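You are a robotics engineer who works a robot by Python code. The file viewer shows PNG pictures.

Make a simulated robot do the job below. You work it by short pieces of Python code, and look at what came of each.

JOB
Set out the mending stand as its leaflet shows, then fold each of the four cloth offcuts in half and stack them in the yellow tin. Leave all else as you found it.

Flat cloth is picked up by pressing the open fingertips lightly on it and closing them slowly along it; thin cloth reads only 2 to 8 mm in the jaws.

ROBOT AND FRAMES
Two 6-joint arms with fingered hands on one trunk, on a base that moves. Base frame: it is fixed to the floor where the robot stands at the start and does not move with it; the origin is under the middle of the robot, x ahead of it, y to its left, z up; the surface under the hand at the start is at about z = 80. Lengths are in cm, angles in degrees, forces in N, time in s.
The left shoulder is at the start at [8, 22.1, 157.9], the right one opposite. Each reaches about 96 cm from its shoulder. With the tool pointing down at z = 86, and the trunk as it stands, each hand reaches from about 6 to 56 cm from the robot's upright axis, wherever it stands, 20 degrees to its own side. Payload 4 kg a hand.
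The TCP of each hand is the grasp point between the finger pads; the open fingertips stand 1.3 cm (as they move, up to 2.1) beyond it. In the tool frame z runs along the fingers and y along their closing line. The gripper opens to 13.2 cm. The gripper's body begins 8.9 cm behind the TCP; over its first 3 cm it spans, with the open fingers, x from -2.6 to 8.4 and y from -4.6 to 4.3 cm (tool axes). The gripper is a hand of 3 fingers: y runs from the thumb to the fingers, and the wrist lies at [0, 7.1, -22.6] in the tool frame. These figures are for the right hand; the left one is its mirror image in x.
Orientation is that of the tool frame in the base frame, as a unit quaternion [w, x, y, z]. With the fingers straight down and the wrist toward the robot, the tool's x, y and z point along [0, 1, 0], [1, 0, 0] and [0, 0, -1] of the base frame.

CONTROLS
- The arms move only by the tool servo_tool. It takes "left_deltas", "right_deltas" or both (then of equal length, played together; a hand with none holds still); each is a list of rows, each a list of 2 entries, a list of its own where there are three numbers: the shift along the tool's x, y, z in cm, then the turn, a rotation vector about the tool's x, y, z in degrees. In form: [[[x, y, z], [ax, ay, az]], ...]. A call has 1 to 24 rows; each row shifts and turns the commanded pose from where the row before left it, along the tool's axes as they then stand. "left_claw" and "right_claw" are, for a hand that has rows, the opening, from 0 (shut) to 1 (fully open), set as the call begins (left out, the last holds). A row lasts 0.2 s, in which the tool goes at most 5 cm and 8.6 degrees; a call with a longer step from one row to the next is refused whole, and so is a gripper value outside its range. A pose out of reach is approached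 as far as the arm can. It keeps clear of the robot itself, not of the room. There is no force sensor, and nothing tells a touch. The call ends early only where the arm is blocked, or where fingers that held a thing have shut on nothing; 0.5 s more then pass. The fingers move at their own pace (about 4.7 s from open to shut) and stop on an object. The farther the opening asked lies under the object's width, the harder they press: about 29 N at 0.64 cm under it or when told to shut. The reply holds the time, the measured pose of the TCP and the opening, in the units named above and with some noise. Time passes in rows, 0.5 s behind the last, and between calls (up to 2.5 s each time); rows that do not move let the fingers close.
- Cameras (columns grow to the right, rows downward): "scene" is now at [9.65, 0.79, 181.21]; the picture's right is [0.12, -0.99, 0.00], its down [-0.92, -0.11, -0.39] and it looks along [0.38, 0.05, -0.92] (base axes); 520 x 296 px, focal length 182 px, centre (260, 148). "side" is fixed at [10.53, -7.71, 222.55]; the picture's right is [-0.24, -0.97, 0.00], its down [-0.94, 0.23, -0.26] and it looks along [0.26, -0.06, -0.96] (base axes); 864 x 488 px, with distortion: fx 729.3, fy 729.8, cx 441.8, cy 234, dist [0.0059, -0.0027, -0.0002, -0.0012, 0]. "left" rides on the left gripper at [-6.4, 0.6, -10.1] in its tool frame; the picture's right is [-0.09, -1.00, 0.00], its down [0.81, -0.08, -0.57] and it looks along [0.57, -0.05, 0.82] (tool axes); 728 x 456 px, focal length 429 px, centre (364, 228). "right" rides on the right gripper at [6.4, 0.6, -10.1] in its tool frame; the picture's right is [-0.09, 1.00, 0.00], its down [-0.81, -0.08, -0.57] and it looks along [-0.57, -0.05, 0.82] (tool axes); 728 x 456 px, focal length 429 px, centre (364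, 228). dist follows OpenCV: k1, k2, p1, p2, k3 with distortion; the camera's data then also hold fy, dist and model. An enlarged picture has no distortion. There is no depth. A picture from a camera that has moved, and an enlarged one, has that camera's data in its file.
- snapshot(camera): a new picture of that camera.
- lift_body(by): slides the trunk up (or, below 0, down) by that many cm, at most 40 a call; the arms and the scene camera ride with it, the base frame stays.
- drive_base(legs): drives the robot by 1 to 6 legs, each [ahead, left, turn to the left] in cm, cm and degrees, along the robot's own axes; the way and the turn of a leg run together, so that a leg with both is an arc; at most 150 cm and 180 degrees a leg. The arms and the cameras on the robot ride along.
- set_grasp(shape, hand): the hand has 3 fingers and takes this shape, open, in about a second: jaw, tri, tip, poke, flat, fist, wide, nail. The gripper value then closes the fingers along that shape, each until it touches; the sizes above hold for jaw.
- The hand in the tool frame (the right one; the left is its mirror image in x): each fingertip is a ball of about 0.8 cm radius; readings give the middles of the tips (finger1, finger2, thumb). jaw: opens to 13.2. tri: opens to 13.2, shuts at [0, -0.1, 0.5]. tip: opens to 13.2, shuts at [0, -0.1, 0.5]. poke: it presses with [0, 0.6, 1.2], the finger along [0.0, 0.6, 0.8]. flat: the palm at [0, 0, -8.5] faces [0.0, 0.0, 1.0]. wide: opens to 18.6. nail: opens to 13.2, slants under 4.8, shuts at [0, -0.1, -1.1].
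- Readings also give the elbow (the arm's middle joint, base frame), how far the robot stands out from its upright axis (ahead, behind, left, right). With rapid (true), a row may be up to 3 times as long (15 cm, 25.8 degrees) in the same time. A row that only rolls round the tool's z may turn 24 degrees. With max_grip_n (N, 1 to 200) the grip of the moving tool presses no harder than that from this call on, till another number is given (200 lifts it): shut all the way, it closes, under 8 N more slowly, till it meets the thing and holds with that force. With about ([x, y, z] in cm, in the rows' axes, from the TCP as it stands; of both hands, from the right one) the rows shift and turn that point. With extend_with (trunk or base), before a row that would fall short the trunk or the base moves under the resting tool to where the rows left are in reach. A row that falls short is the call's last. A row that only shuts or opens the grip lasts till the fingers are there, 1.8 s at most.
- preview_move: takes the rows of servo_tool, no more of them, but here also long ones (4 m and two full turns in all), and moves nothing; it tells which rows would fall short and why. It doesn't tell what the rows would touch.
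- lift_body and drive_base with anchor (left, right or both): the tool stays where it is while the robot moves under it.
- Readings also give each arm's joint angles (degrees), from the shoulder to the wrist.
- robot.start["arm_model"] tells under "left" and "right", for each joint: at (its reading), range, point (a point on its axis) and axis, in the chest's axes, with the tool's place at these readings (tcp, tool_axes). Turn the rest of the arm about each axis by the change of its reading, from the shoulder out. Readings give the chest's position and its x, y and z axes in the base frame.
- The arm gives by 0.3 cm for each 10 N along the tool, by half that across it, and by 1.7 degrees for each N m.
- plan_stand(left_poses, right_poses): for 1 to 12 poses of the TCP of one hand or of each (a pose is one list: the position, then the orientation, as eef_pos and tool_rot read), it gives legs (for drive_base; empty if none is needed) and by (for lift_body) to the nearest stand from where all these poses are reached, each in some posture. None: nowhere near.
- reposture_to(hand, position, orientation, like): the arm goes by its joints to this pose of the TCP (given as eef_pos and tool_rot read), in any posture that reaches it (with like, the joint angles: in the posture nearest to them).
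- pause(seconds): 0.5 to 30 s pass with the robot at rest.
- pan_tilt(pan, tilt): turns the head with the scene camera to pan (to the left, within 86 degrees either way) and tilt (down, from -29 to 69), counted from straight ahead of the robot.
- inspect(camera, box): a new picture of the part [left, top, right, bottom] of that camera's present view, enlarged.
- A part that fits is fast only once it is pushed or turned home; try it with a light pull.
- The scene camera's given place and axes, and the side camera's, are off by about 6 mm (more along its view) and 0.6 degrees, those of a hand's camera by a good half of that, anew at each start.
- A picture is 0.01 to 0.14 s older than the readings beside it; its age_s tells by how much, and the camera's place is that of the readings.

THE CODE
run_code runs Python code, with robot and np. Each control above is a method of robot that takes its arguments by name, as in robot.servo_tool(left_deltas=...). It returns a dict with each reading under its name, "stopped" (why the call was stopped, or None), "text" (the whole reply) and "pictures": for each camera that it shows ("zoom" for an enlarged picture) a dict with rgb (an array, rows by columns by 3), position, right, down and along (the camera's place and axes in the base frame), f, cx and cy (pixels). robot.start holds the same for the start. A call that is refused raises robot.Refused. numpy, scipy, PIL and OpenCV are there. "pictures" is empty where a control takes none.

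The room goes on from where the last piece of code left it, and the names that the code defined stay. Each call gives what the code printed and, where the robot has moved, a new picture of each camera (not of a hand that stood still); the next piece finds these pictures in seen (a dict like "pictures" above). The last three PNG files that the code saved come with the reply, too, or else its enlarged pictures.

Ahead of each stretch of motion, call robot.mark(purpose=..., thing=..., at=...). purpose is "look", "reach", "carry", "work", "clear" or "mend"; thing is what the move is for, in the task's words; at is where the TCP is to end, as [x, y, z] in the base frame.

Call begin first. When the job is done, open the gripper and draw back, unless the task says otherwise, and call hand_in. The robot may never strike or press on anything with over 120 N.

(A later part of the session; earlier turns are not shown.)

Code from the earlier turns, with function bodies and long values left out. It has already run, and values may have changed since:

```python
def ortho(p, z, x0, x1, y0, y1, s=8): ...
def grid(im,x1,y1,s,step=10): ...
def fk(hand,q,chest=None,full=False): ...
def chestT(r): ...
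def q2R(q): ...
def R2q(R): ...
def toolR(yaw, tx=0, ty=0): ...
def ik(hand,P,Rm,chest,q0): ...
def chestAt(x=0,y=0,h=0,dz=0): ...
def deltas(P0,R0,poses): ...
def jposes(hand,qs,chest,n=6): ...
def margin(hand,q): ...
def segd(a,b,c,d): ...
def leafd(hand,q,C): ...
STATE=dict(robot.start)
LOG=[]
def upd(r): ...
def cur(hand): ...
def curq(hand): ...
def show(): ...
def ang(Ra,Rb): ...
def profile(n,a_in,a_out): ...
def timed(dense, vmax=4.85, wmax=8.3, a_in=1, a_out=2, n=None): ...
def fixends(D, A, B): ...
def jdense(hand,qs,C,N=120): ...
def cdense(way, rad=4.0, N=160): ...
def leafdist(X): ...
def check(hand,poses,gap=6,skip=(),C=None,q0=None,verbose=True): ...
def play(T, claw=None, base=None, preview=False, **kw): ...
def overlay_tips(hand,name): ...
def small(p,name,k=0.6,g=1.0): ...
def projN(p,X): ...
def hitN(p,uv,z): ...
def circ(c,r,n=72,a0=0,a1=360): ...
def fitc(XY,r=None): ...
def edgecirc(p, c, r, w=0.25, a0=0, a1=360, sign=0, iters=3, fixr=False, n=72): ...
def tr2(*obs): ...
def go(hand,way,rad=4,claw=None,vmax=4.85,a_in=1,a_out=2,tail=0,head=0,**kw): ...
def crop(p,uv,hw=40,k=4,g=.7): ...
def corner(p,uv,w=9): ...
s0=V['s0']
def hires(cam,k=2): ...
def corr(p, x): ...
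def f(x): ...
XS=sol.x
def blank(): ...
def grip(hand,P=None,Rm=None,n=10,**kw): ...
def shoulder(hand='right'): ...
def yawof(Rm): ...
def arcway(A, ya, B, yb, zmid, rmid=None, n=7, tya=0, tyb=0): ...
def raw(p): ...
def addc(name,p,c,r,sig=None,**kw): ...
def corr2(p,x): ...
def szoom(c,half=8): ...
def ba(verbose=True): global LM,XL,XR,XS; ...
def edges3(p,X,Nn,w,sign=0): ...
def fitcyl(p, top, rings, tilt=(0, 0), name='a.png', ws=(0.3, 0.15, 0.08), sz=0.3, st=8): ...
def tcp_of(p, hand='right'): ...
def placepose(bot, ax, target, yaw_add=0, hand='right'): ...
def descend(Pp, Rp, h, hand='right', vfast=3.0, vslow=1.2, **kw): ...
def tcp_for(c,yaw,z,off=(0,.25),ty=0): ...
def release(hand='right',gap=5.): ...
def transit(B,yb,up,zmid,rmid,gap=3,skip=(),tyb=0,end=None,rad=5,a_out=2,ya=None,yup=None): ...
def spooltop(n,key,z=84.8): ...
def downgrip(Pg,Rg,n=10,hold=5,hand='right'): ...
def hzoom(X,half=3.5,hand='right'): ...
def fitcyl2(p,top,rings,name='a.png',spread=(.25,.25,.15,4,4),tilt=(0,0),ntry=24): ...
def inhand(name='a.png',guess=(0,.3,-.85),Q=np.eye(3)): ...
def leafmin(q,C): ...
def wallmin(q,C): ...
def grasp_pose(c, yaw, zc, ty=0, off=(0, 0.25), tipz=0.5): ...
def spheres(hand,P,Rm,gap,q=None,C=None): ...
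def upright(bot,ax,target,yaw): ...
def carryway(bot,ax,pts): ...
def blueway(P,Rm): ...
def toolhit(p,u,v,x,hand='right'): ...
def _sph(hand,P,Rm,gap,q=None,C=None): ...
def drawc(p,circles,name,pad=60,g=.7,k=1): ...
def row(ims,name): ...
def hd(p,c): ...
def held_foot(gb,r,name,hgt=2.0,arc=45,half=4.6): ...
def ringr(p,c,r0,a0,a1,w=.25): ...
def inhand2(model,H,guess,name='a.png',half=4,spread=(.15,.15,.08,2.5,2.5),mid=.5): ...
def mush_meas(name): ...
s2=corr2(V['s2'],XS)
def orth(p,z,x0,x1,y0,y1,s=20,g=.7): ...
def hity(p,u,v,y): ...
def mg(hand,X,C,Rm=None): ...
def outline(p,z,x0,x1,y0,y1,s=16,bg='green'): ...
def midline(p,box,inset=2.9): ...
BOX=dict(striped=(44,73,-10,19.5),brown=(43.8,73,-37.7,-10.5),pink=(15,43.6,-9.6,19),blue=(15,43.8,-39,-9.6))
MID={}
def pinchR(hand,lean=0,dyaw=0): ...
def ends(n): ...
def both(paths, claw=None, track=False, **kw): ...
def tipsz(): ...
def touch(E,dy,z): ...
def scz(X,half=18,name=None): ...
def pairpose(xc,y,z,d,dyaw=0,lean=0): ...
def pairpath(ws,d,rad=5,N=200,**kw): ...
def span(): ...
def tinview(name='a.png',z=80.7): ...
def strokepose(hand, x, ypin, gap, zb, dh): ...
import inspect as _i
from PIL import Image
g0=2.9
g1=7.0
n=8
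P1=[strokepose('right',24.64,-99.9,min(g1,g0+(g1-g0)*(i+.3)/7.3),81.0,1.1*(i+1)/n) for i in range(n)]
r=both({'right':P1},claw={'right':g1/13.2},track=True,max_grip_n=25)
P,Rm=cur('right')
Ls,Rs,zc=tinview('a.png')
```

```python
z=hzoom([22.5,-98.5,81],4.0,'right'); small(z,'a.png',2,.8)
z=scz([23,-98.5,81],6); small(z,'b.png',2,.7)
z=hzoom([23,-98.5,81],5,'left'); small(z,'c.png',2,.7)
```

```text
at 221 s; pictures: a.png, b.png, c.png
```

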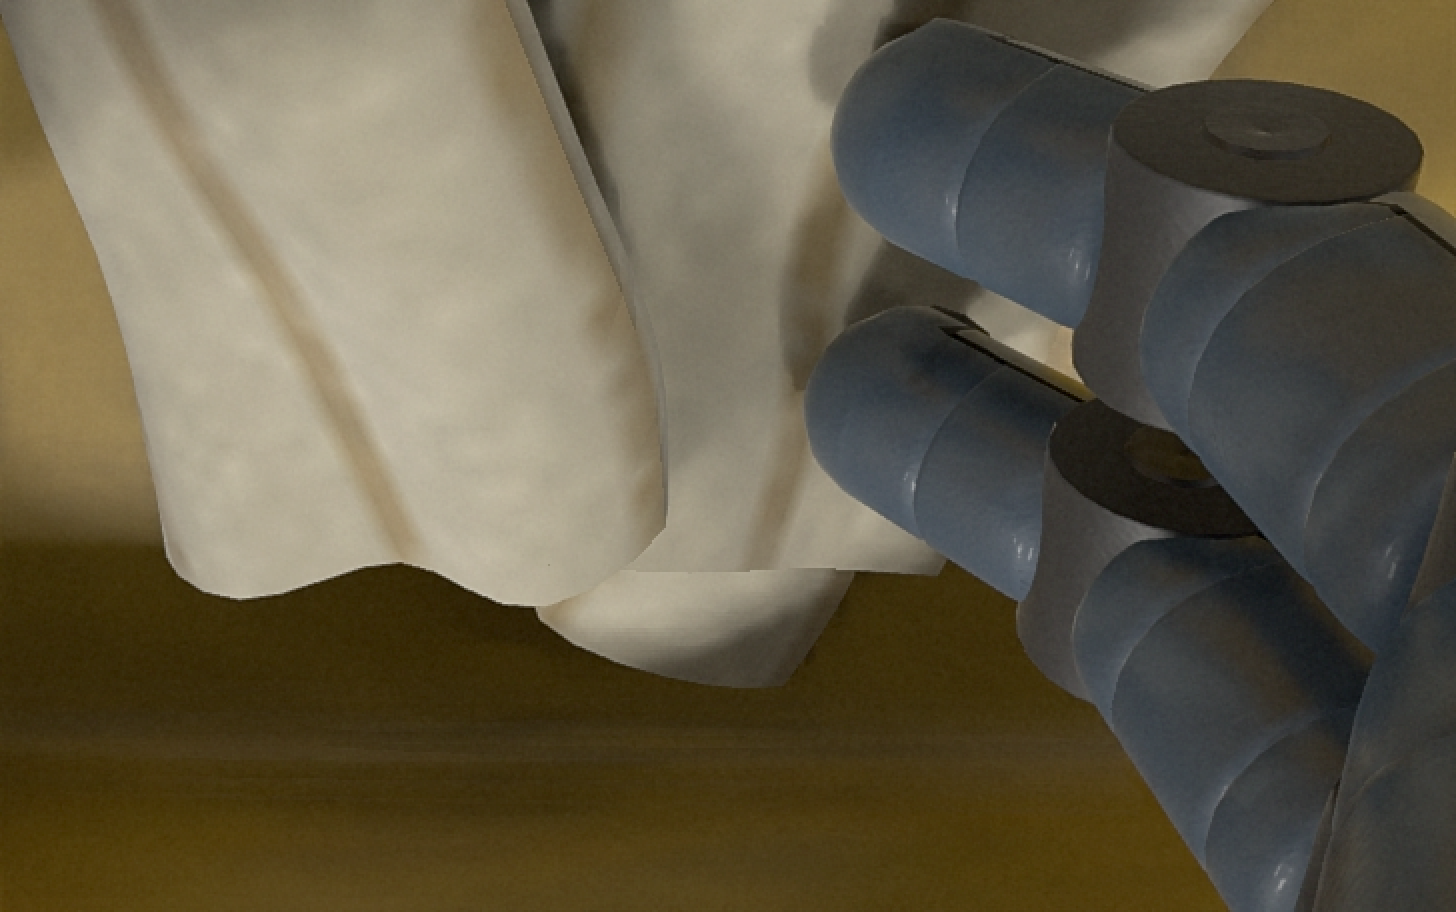

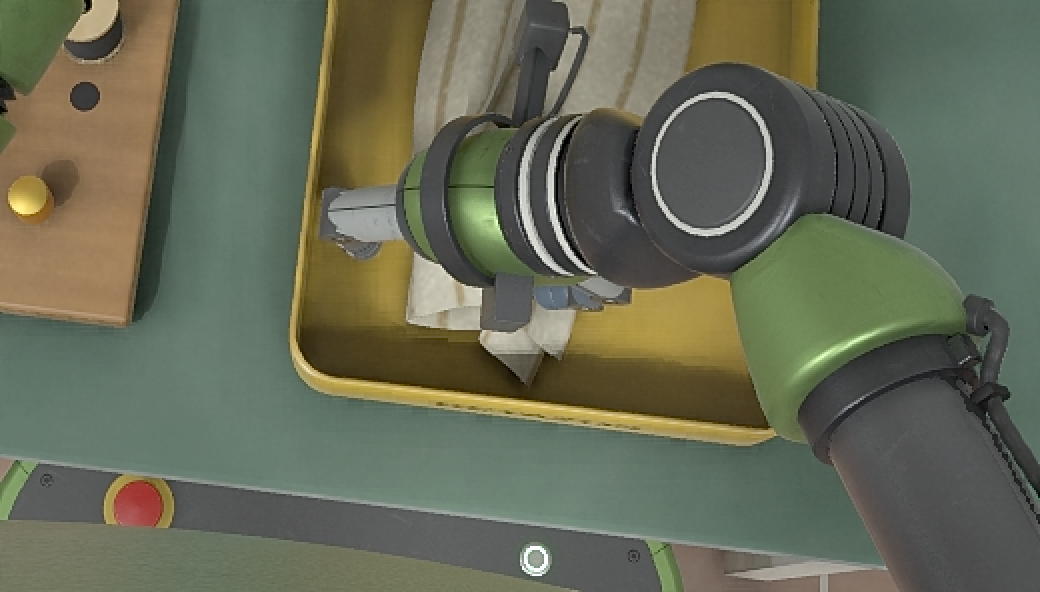

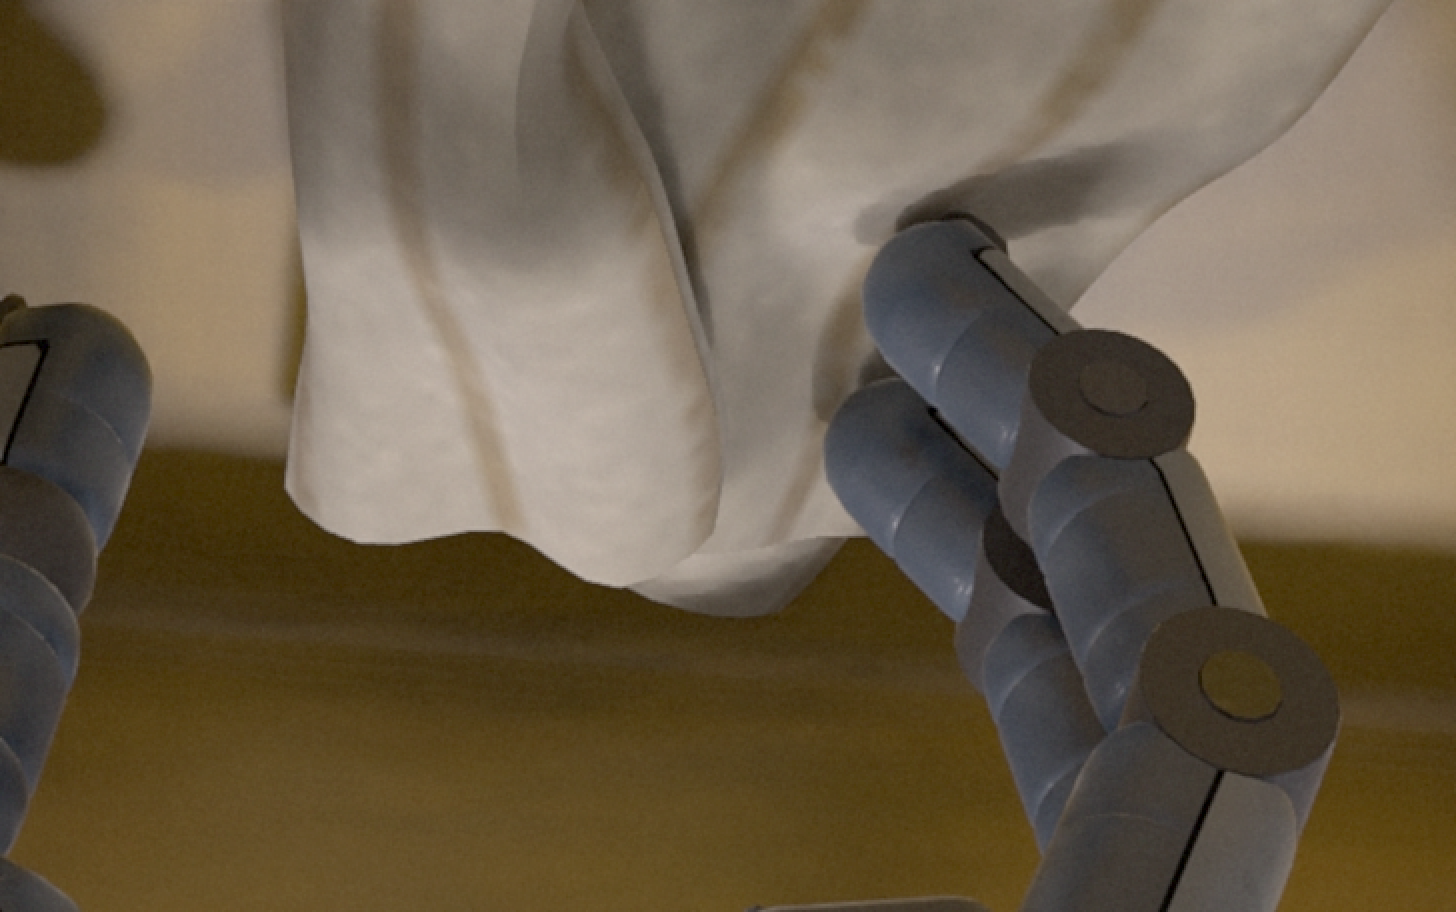

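```python
sp=lambda y,zb,dh,x=24.7: strokepose('right',x,y,6.95,zb,dh)
P2=[sp(-99.9,80.72,1.8),sp(-99.9,80.55,2.4)]+[sp(y,80.55,2.5,24.7+.08*(-99.9-y)) for y in(-100.2,-101.0,-102.0,-103.0,-104.0,-104.8,-105.3)]
print(P2[-1][0])
robot.mark(purpose='mend',thing='striped cloth offcut',at=P2[-1][0].round(1).tolist())
r=both({'right':P2},track=True)
print(r['stopped']); show(); tipsz()
P,Rm=cur('right'); print([ (P+Rm@np.array(t)).round(2) for t in STATE['right_fingertips']])
Ls,Rs,zc=tinview('a.png')
```

```text
[  25.13 -101.33   83.02]
None
left [ 44.37 -94.04  95.02] yaw 90.2 z [-0.    0.02 -1.  ] gap 4.45 q [-26.   4.  91.  35. -78. 114.]
right [  25.19 -101.3    83.2 ] yaw 270.0 z [ 0.01  0.27 -0.96] gap 7.03 q [  2. -25.  91.  57. -78.  69.]
t 223.7 chest [-0.28, -91.34, 155.87] base [-0.69, -91.6, -0.2]
left cmd-meas None tip bottoms [np.float64(93.6), np.float64(93.66), np.float64(93.73)] [[-1.22, 3.03, 0.68], [1.29, 2.97, 0.62], [0.06, -3.15, 0.43]]
right cmd-meas [-0.06 -0.03 -0.18] tip bottoms [np.float64(80.63), np.float64(80.71), np.float64(83.21)] [[1.13, 4.29, 0.64], [-1.25, 4.32, 0.54], [0.03, -4.35, 0.38]]
[array([  26.33, -105.26,   81.43]), array([  23.95, -105.31,   81.51]), array([ 25.22, -97.01,  84.01])]
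at 224 s; pictures: scene, right, side, a.png
```

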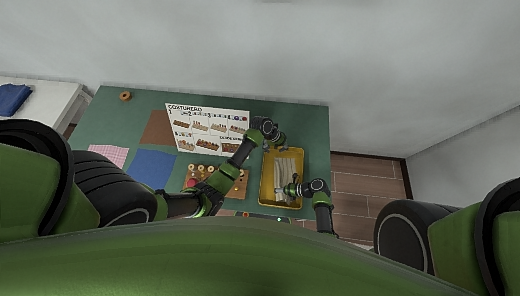

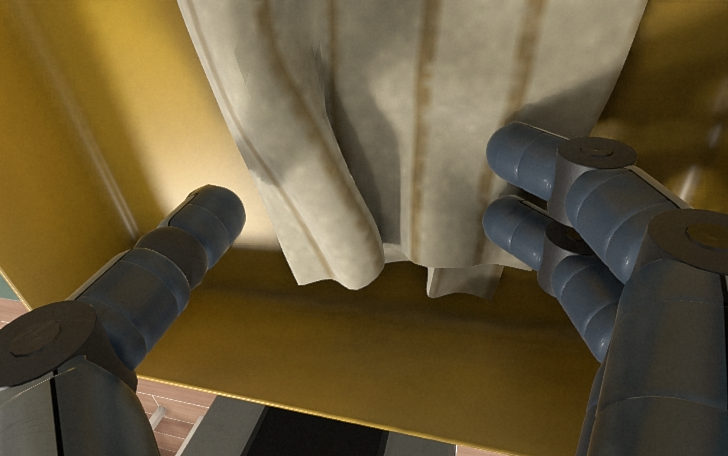

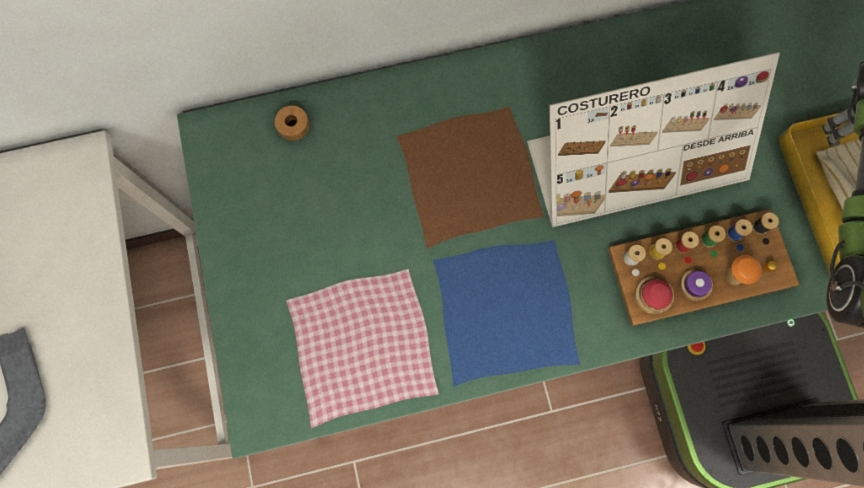

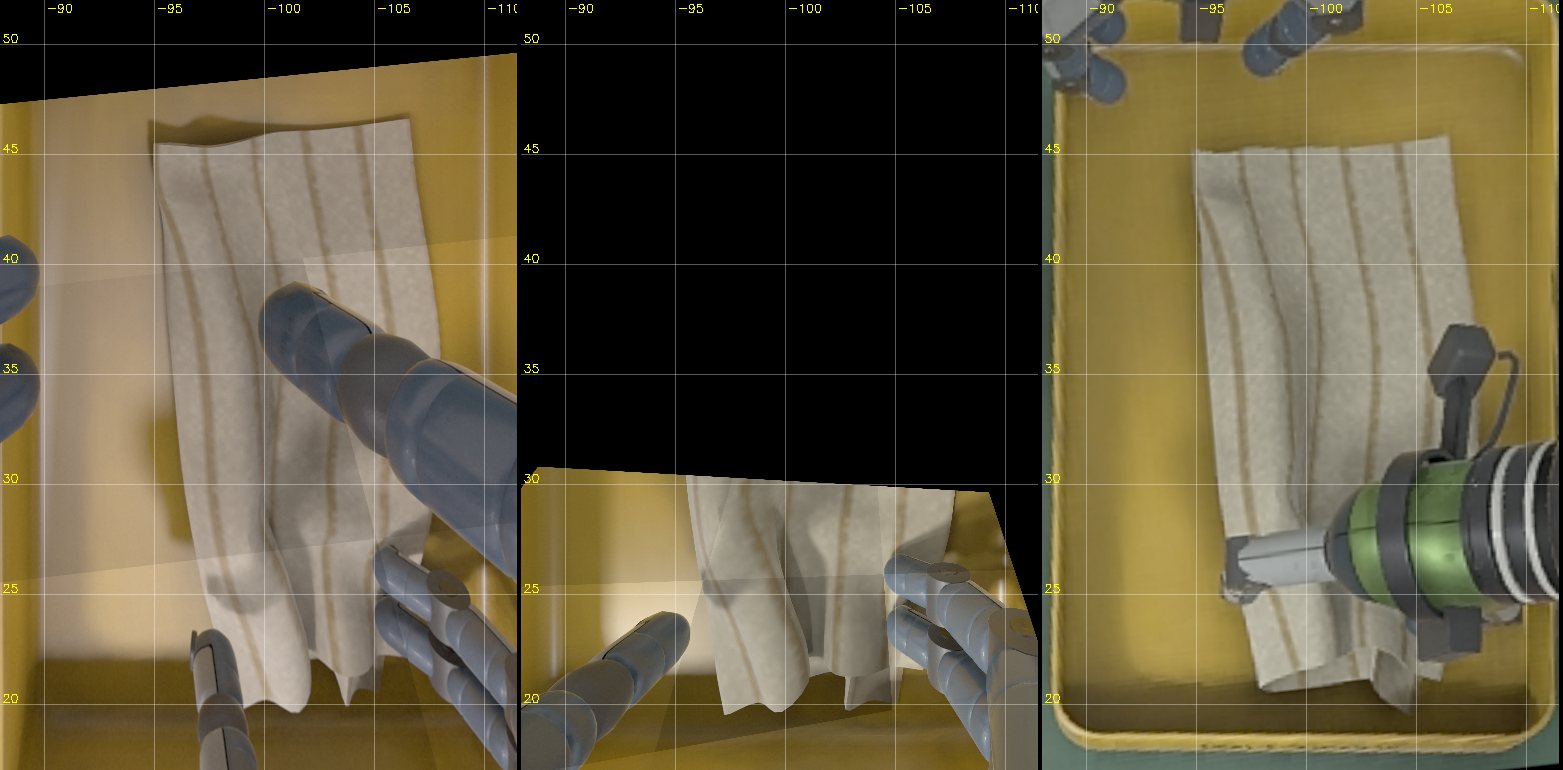

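```python
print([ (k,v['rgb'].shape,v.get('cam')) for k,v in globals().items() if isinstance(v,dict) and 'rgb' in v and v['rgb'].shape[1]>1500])
print(BOX, MID)
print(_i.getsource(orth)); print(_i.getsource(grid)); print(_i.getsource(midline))
z=hzoom([22.5,-102,81],5.0,'right'); small(z,'a.png',2,.8)
z=scz([24,-101.5,81],6); small(z,'b.png',2,.7)
```

```text
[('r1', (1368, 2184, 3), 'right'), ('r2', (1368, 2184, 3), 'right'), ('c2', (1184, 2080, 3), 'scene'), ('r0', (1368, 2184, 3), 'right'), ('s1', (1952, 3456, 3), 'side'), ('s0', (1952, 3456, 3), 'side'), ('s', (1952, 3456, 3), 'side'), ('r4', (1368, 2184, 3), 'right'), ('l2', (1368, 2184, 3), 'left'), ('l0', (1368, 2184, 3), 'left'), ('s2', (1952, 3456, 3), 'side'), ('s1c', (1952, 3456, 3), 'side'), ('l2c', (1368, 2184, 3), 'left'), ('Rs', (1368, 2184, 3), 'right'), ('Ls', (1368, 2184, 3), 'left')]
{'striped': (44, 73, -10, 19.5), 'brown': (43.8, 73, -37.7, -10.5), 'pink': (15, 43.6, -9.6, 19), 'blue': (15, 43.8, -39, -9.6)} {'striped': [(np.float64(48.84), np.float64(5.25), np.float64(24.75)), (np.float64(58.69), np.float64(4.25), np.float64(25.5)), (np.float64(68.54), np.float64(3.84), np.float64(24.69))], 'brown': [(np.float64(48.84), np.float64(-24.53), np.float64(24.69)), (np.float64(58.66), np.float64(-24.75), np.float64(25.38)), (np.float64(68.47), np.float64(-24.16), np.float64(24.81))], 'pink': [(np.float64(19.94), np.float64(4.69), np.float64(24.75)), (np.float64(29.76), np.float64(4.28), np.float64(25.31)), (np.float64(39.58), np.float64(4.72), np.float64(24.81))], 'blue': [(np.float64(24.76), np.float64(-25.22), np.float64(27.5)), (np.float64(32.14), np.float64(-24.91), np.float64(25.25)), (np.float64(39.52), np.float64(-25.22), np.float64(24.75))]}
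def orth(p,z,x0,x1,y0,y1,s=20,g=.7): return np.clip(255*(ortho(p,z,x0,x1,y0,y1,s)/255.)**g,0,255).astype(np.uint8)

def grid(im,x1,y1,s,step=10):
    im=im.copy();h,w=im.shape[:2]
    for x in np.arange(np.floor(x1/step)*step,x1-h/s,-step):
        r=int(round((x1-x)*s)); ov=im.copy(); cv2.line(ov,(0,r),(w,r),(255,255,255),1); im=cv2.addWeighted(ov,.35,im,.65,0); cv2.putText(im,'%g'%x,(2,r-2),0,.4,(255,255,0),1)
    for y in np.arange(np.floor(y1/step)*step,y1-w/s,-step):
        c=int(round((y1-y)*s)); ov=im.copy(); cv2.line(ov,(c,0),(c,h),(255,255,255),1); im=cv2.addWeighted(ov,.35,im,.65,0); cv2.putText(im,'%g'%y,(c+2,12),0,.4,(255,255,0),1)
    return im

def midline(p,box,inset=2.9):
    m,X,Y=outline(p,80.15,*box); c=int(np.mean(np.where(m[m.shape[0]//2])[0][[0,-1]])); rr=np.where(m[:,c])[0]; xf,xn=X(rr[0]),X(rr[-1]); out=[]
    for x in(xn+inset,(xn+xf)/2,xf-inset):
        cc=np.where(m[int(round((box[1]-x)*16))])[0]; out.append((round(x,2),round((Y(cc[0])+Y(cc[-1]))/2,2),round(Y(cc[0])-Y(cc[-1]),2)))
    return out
at 224 s; pictures: a.png, b.png
```

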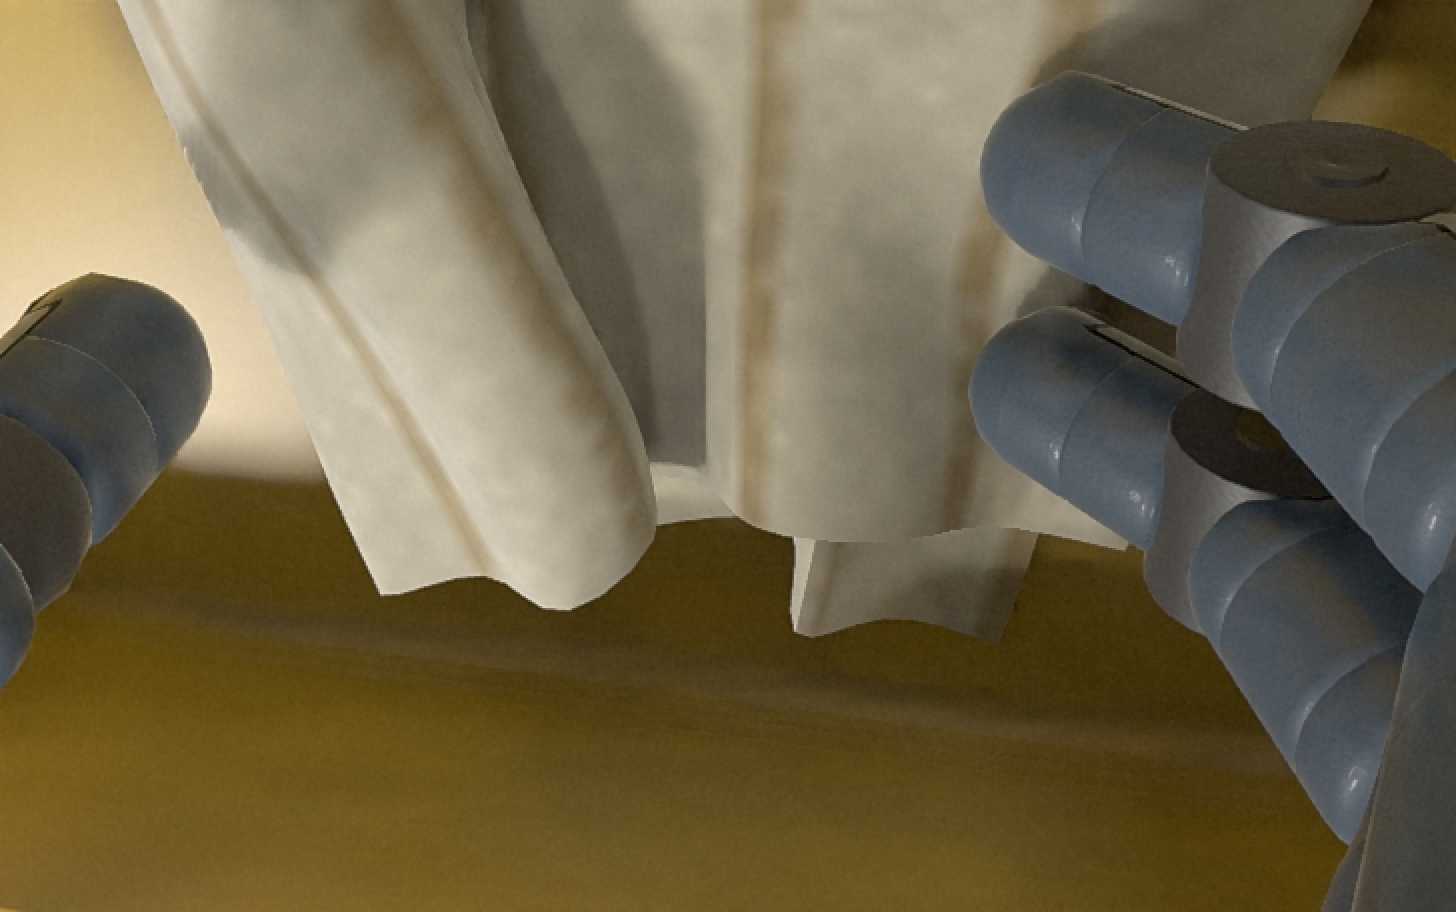

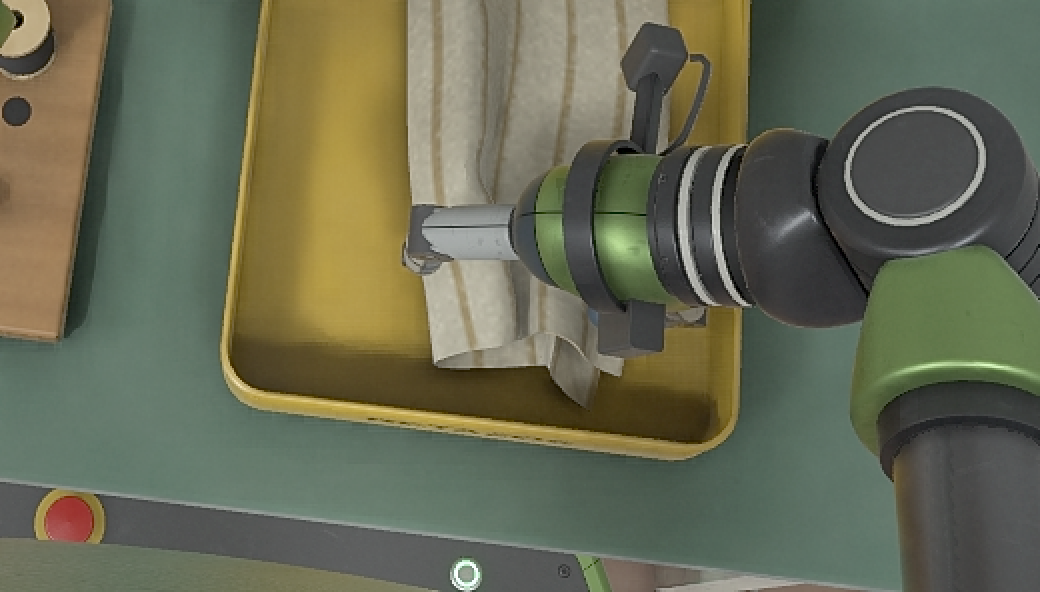

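```python
ims=[grid(orth(q,80.15,44,73,-10,19.5,22,.8),73,19.5,22,5) for q in(corr2(s2,XS),corr2(s0,XS))]; row(ims,'a.png')
z=scz([22,-101.5,81],4); small(z,'b.png',2.6,.7)
z=scz([43,-101.5,81],6); small(z,'c.png',2.6,.7)
```

```text
at 224 s; pictures: a.png, b.png, c.png
```

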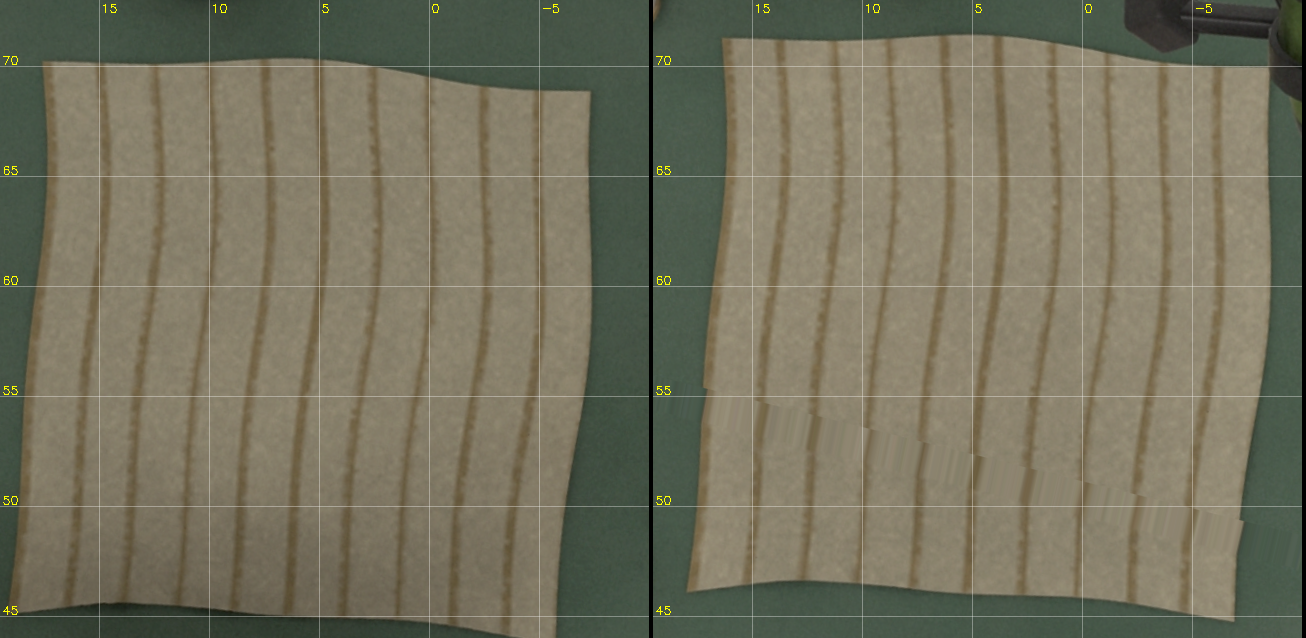

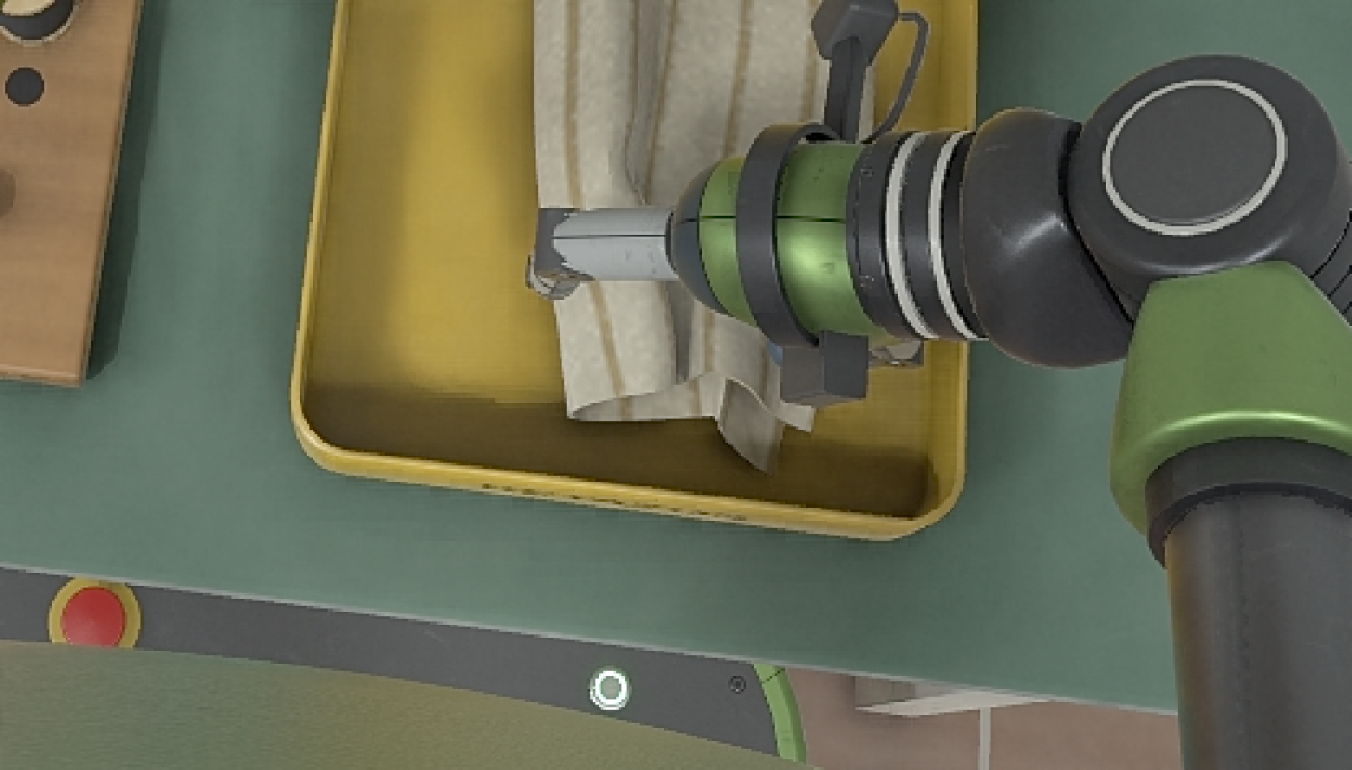

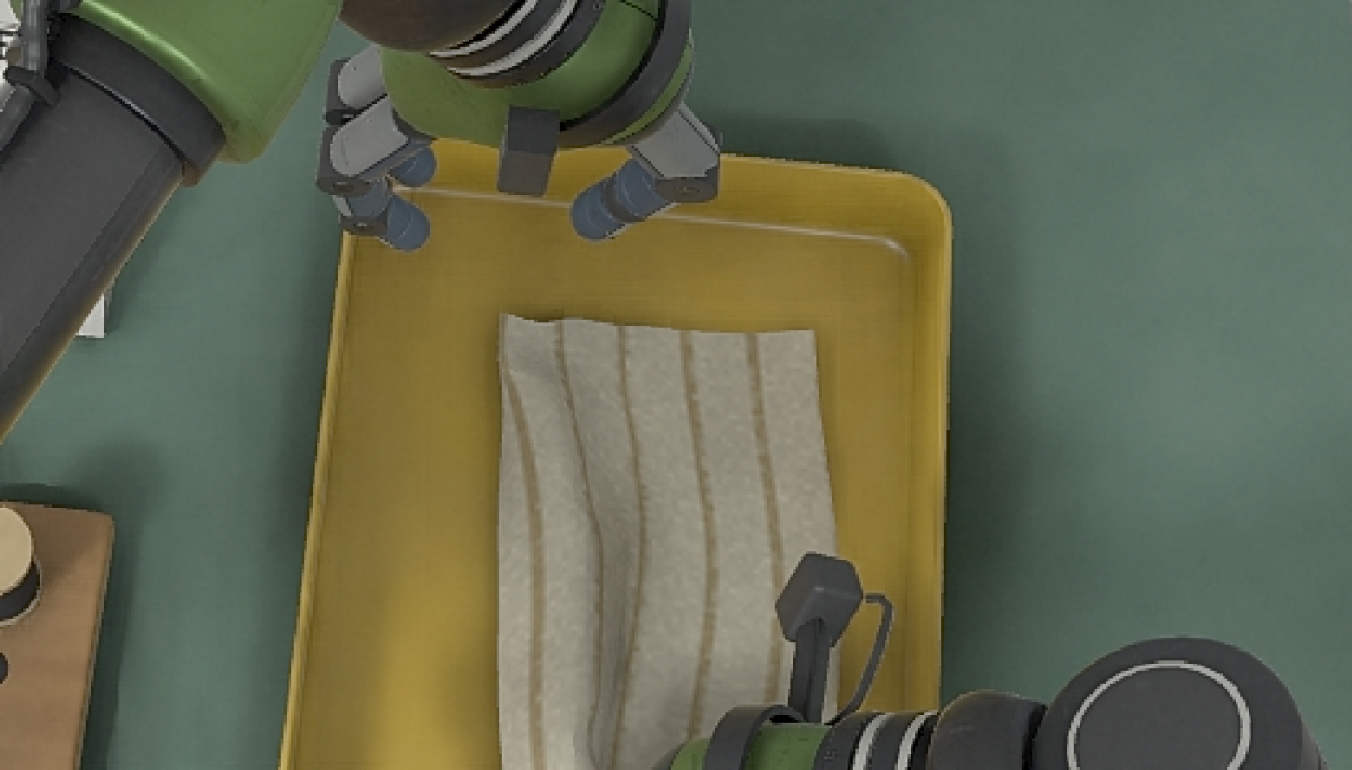

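```python
g0=7.0; g1=2.8; n=8
P3=[]
for i in range(n):
    u=(i+1)/n; g=max(g1,g0+(g1-g0)*(i+.3)/7.3); zb=80.6+1.9*min(1,u*2.2); 
    P3.append(strokepose('right',25.1,-105.3+.2*u,g,zb,2.5-1.9*min(1,u*1.15)))
print(P3[-1][0])
robot.mark(purpose='mend',thing='striped cloth offcut',at=P3[-1][0].round(1).tolist())
r=both({'right':P3},claw={'right':g1/13.2},track=True)
print(r['stopped']); show(); tipsz()
P,Rm=cur('right'); print([ (P+Rm@np.array(t)).round(2) for t in STATE['right_fingertips']])
Ls,Rs,zc=tinview('a.png'); z=scz([22,-101.5,81],4); small(z,'b.png',2.6,.7)
```

```text
[  25.1  -102.97   84.05]
None
left [ 44.38 -94.06  95.02] yaw 90.2 z [-0.    0.02 -1.  ] gap 4.45 q [-26.   4.  91.  35. -78. 114.]
right [  25.09 -103.01   84.07] yaw 270.0 z [ 0.    0.11 -0.99] gap 2.89 q [ -4. -27.  97.  48. -74.  78.]
t 225.8 chest [-0.26, -91.37, 155.87] base [-0.69, -91.6, -0.2]
left cmd-meas None tip bottoms [np.float64(93.6), np.float64(93.66), np.float64(93.73)] [[-1.22, 3.03, 0.68], [1.29, 2.97, 0.62], [0.06, -3.15, 0.43]]
right cmd-meas [ 0.01  0.04 -0.02] tip bottoms [np.float64(82.57), np.float64(82.54), np.float64(83.08)] [[1.27, 2.14, 0.47], [-1.25, 2.22, 0.49], [0.05, -2.32, 0.44]]
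[array([  26.36, -105.09,   83.37]), array([  23.84, -105.16,   83.34]), array([  25.14, -100.66,   83.88])]
at 226 s; pictures: scene, right, side, a.png, b.png
```

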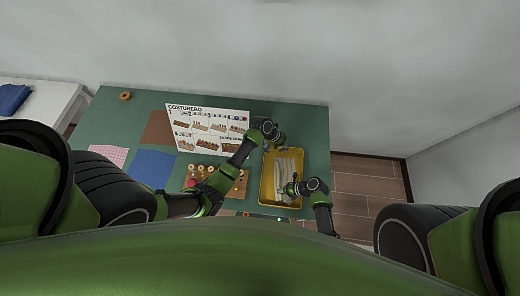

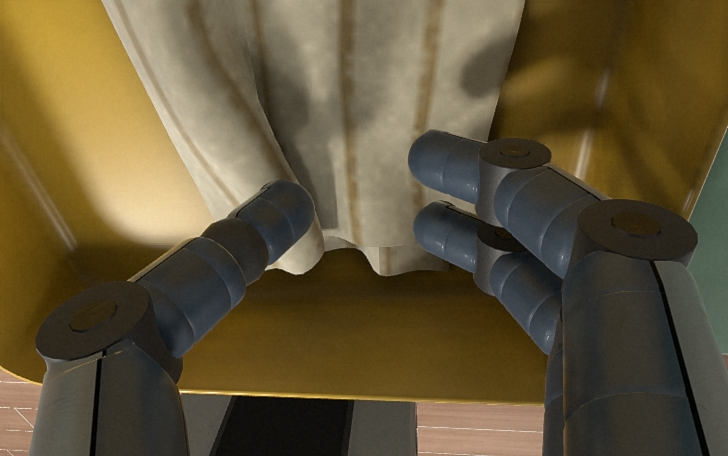

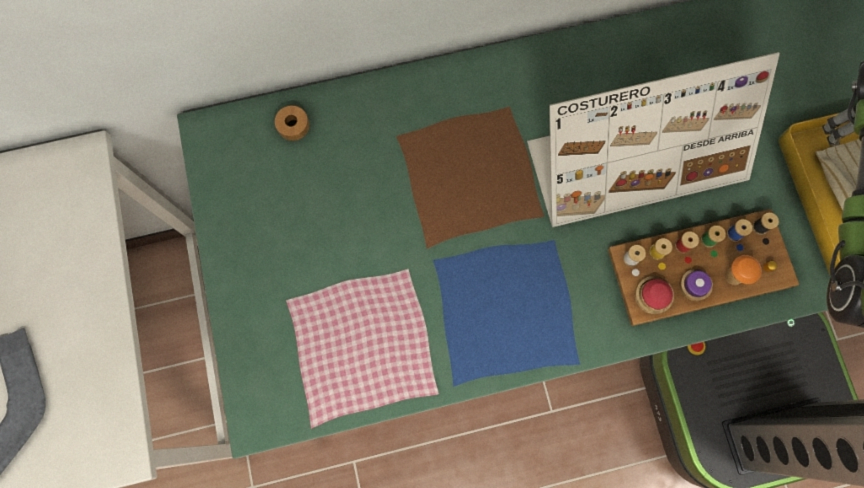

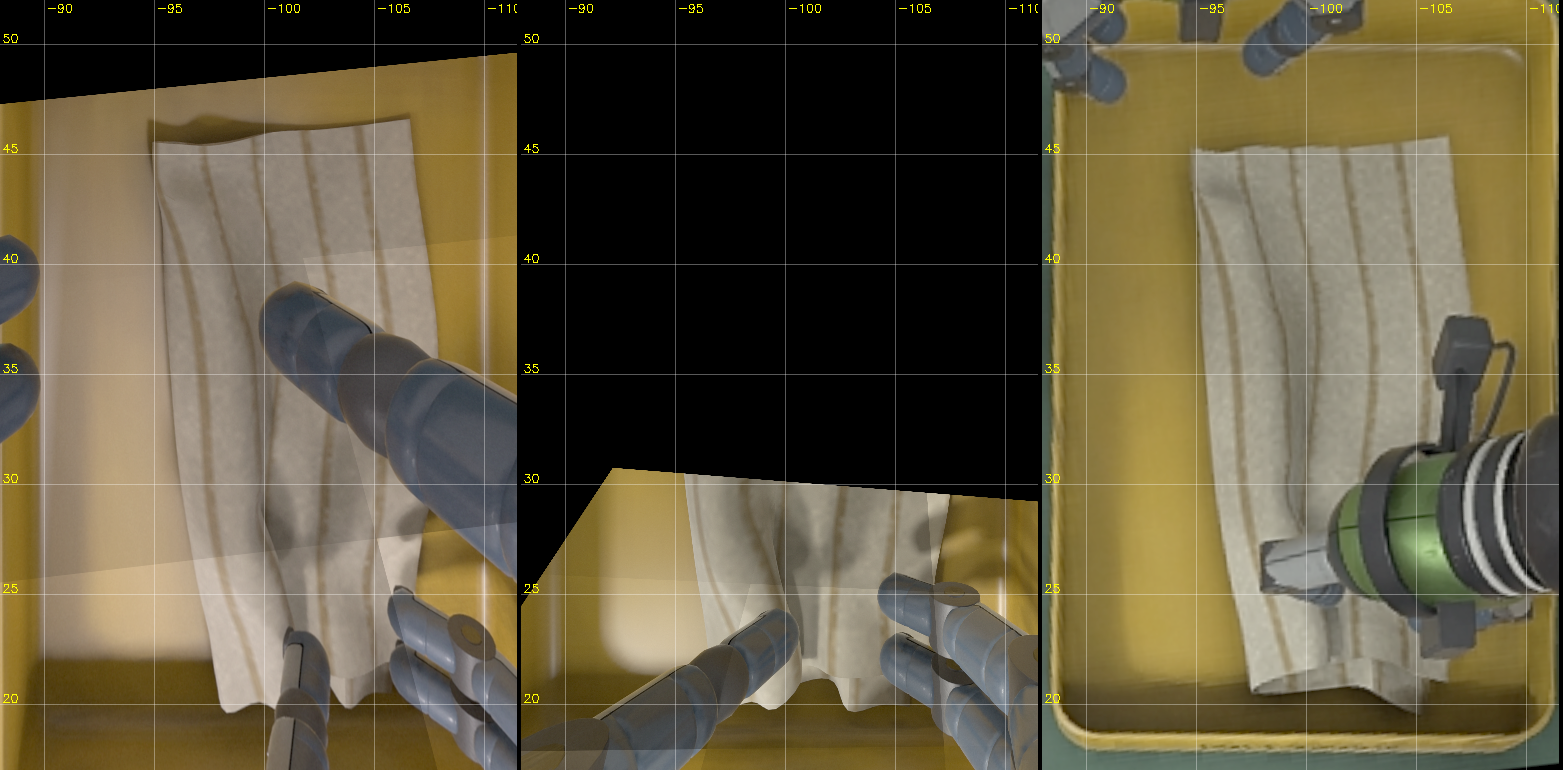

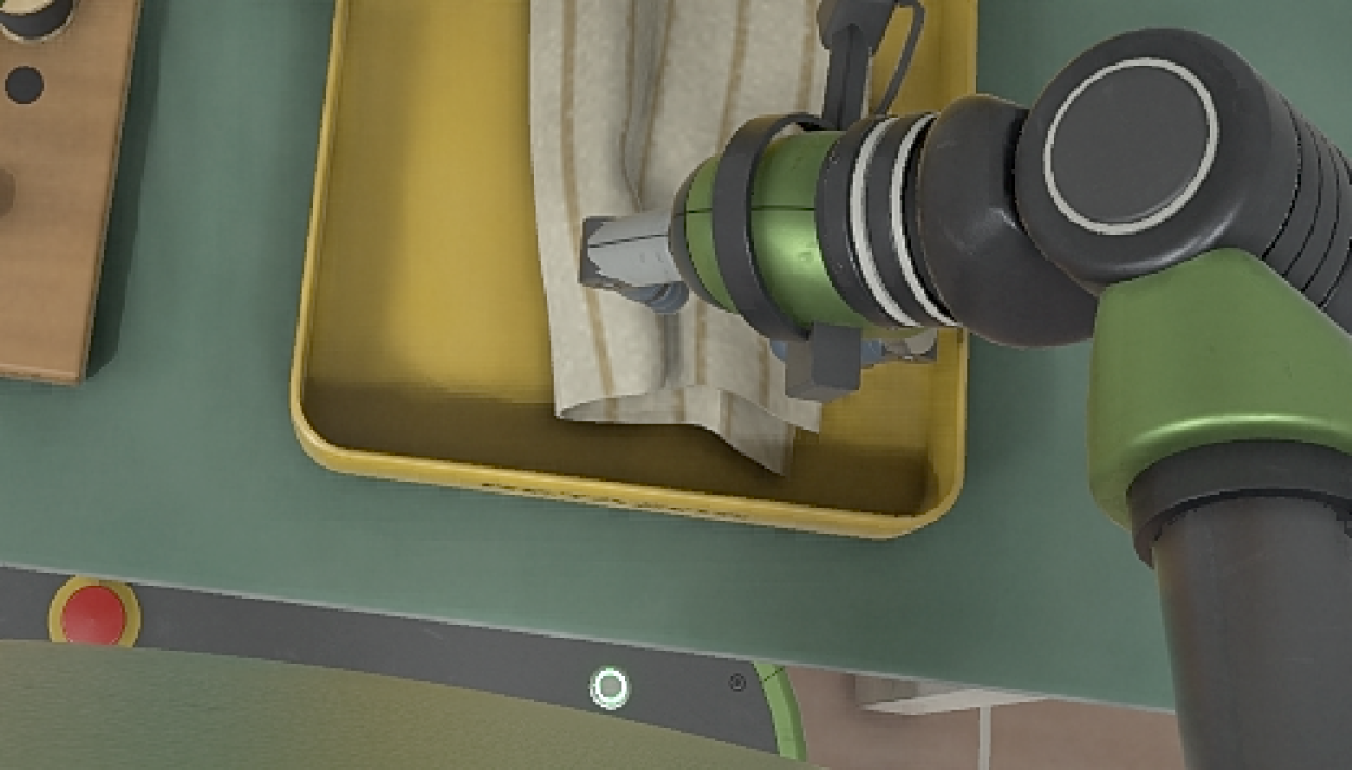

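```python
yp=-105.4; xs=24.6
P4=[strokepose('right',xs,yp,2.85,zb,dh) for zb,dh in((81.7,.5),(81.0,.3),(80.7,.25),(80.62,.25))]
robot.mark(purpose='mend',thing='striped cloth offcut',at=[xs,-100.0,81.9])
r=both({'right':P4},track=True); tipsz()
g0=2.85; g1=4.5; n=3
P5=[strokepose('right',xs,yp,min(g1,g0+(g1-g0)*(i+.5)/3),80.62,.25) for i in range(n)]
r=both({'right':P5},claw={'right':g1/13.2},track=True,max_grip_n=60)
print(r['stopped']); show(); tipsz()
P,Rm=cur('right'); print([ (P+Rm@np.array(t)).round(2) for t in STATE['right_fingertips']]); blank()
```

```text
left cmd-meas None tip bottoms [np.float64(93.61), np.float64(93.67), np.float64(93.74)] [[-1.22, 3.03, 0.68], [1.29, 2.97, 0.62], [0.06, -3.15, 0.43]]
right cmd-meas [-0.03  0.03 -0.1 ] tip bottoms [np.float64(80.77), np.float64(80.76), np.float64(80.93)] [[1.27, 2.14, 0.47], [-1.17, 2.09, 0.47], [0.05, -2.32, 0.44]]
None
left [ 44.39 -94.07  95.01] yaw 90.2 z [-0.    0.02 -1.  ] gap 4.45 q [-26.   4.  91.  35. -78. 114.]
right [  24.64 -102.51   81.97] yaw 270.1 z [ 0.01  0.02 -1.  ] gap 2.77 q [-12. -26.  95.  45. -66.  83.]
t 228.3 chest [-0.24, -91.38, 155.86] base [-0.69, -91.6, -0.2]
left cmd-meas None tip bottoms [np.float64(93.59), np.float64(93.65), np.float64(93.72)] [[-1.22, 3.03, 0.68], [1.29, 2.97, 0.62], [0.06, -3.15, 0.43]]
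right cmd-meas [-0.04  0.01  0.03] tip bottoms [np.float64(81.09), np.float64(81.06), np.float64(81.56)] [[1.16, 1.55, 0.06], [-1.24, 1.67, 0.07], [-0.01, -0.91, -0.37]]
[array([  25.8 , -104.06,   81.89]), array([  23.4 , -104.18,   81.86]), array([  24.63, -101.61,   82.36])]
at 228 s; pictures: scene, right, side, a.png
```

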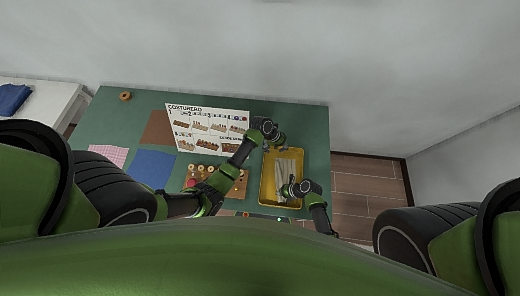

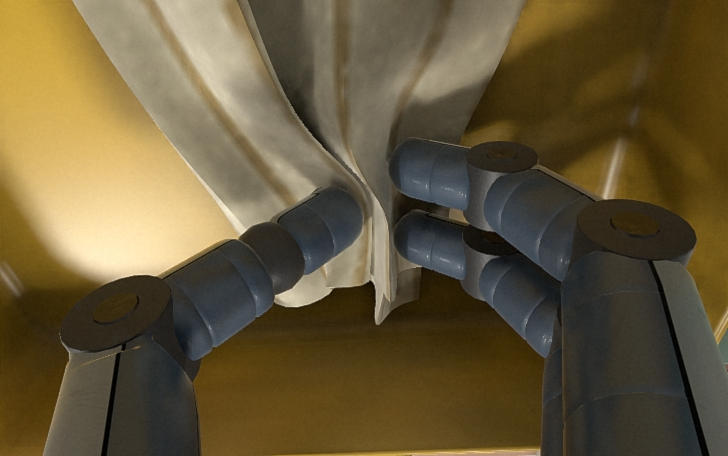

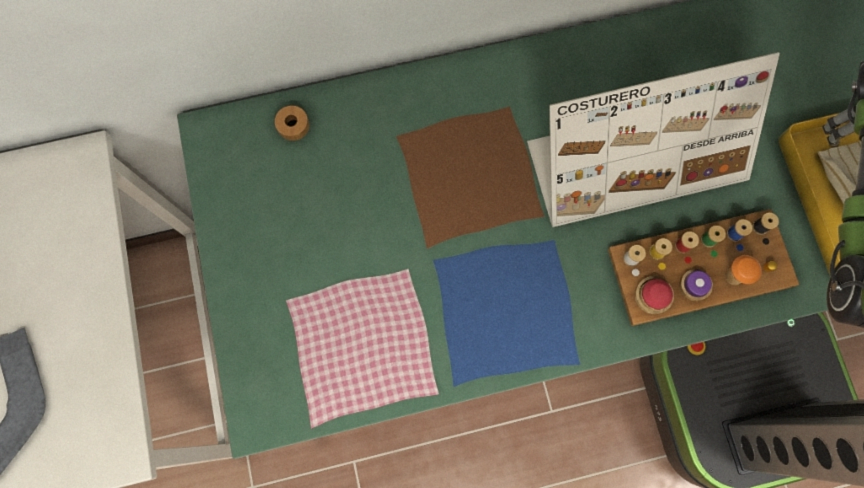

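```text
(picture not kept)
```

```python
print(LOG[-1])
P,Rm=cur('right')
P6=[(P+np.array([0,0,dz]),Rm) for dz in(.45,.6,.6,.6,.6,.6,.6)]
robot.mark(purpose='mend',thing='striped cloth offcut',at=P6[-1][0].round(1).tolist())
r=both({'right':P6},claw={'right':6.0/13.2},max_grip_n=25)
print(r['stopped']); show(); tipsz()
P,Rm=cur('right'); print([ (P+Rm@np.array(t)).round(2) for t in STATE['right_fingertips']])
Ls,Rs,zc=tinview('a.png'); z=scz([22,-101.5,81],4); small(z,'b.png',2.6,.7)
```

```text
time_s: 228.3
left_eef_pos: [44.39, -94.07, 95.01]
left_tool_rot: [0.0, -0.002, 1.0, 0.01]
left_finger_gap: 4.45
left_shape: jaw
left_fingertips: [[-1.22, 3.03, 0.68], [1.29, 2.97, 0.62], [0.06, -3.15, 0.43]]
left_joint angles: [-26.1, 4.0, 0.0, 90.7, 35.1, -77.5, 114.1]
left_elbow: [13.4, -72.1, 118.7]
right_eef_pos: [24.64, -102.51, 81.97]
right_tool_rot: [-0.01, 1.0, 0.001, 0.003]
right_finger_gap: 2.77
right_shape: jaw
right_fingertips: [[1.16, 1.55, 0.06], [-1.24, 1.67, 0.07], [-0.01, -0.91, -0.37]]
right_joint angles: [-11.9, -26.2, 0.0, 94.6, 44.6, -66.1, 83.4]
right_elbow: [-5.4, -116.1, 120.5]
right joints allow a turn about the tool's z of: [40.0, -290.0]
trunk travel left (down, up): [-81.1, 2.9]
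robot x, y, heading: [-0.69, -91.6, -0.2]
stands out: [54.0, 29.0, 32.0, 31.0]
chest position: [-0.24, -91.38, 155.86]
chest axes: [[1.0, -0.0051, -0.0012], [0.0051, 1.0, 0.0004], [0.0012, -0.0004, 1.0]]
head pan, tilt: [6.7, 67.1]
None
left [ 44.38 -94.06  95.02] yaw 90.2 z [-0.    0.02 -1.  ] gap 4.45 q [-26.   4.  91.  35. -78. 114.]
right [  24.58 -102.47   82.58] yaw 270.1 z [ 0.01  0.02 -1.  ] gap 5.97 q [-12. -27.  96.  44. -67.  84.]
t 229.8 chest [-0.26, -91.38, 155.87] base [-0.69, -91.6, -0.2]
left cmd-meas None tip bottoms [np.float64(93.6), np.float64(93.66), np.float64(93.73)] [[-1.22, 3.03, 0.68], [1.29, 2.97, 0.62], [0.06, -3.15, 0.43]]
right cmd-meas [ 0.06 -0.04 -0.01] tip bottoms [np.float64(81.17), np.float64(81.21), np.float64(81.44)] [[1.21, 3.8, 0.54], [-1.14, 3.72, 0.49], [0.01, -3.91, 0.42]]
[array([  25.8 , -106.26,   81.97]), array([  23.45, -106.18,   82.01]), array([ 24.58, -98.55,  82.24])]
at 230 s; pictures: scene, right, side, a.png, b.png
```

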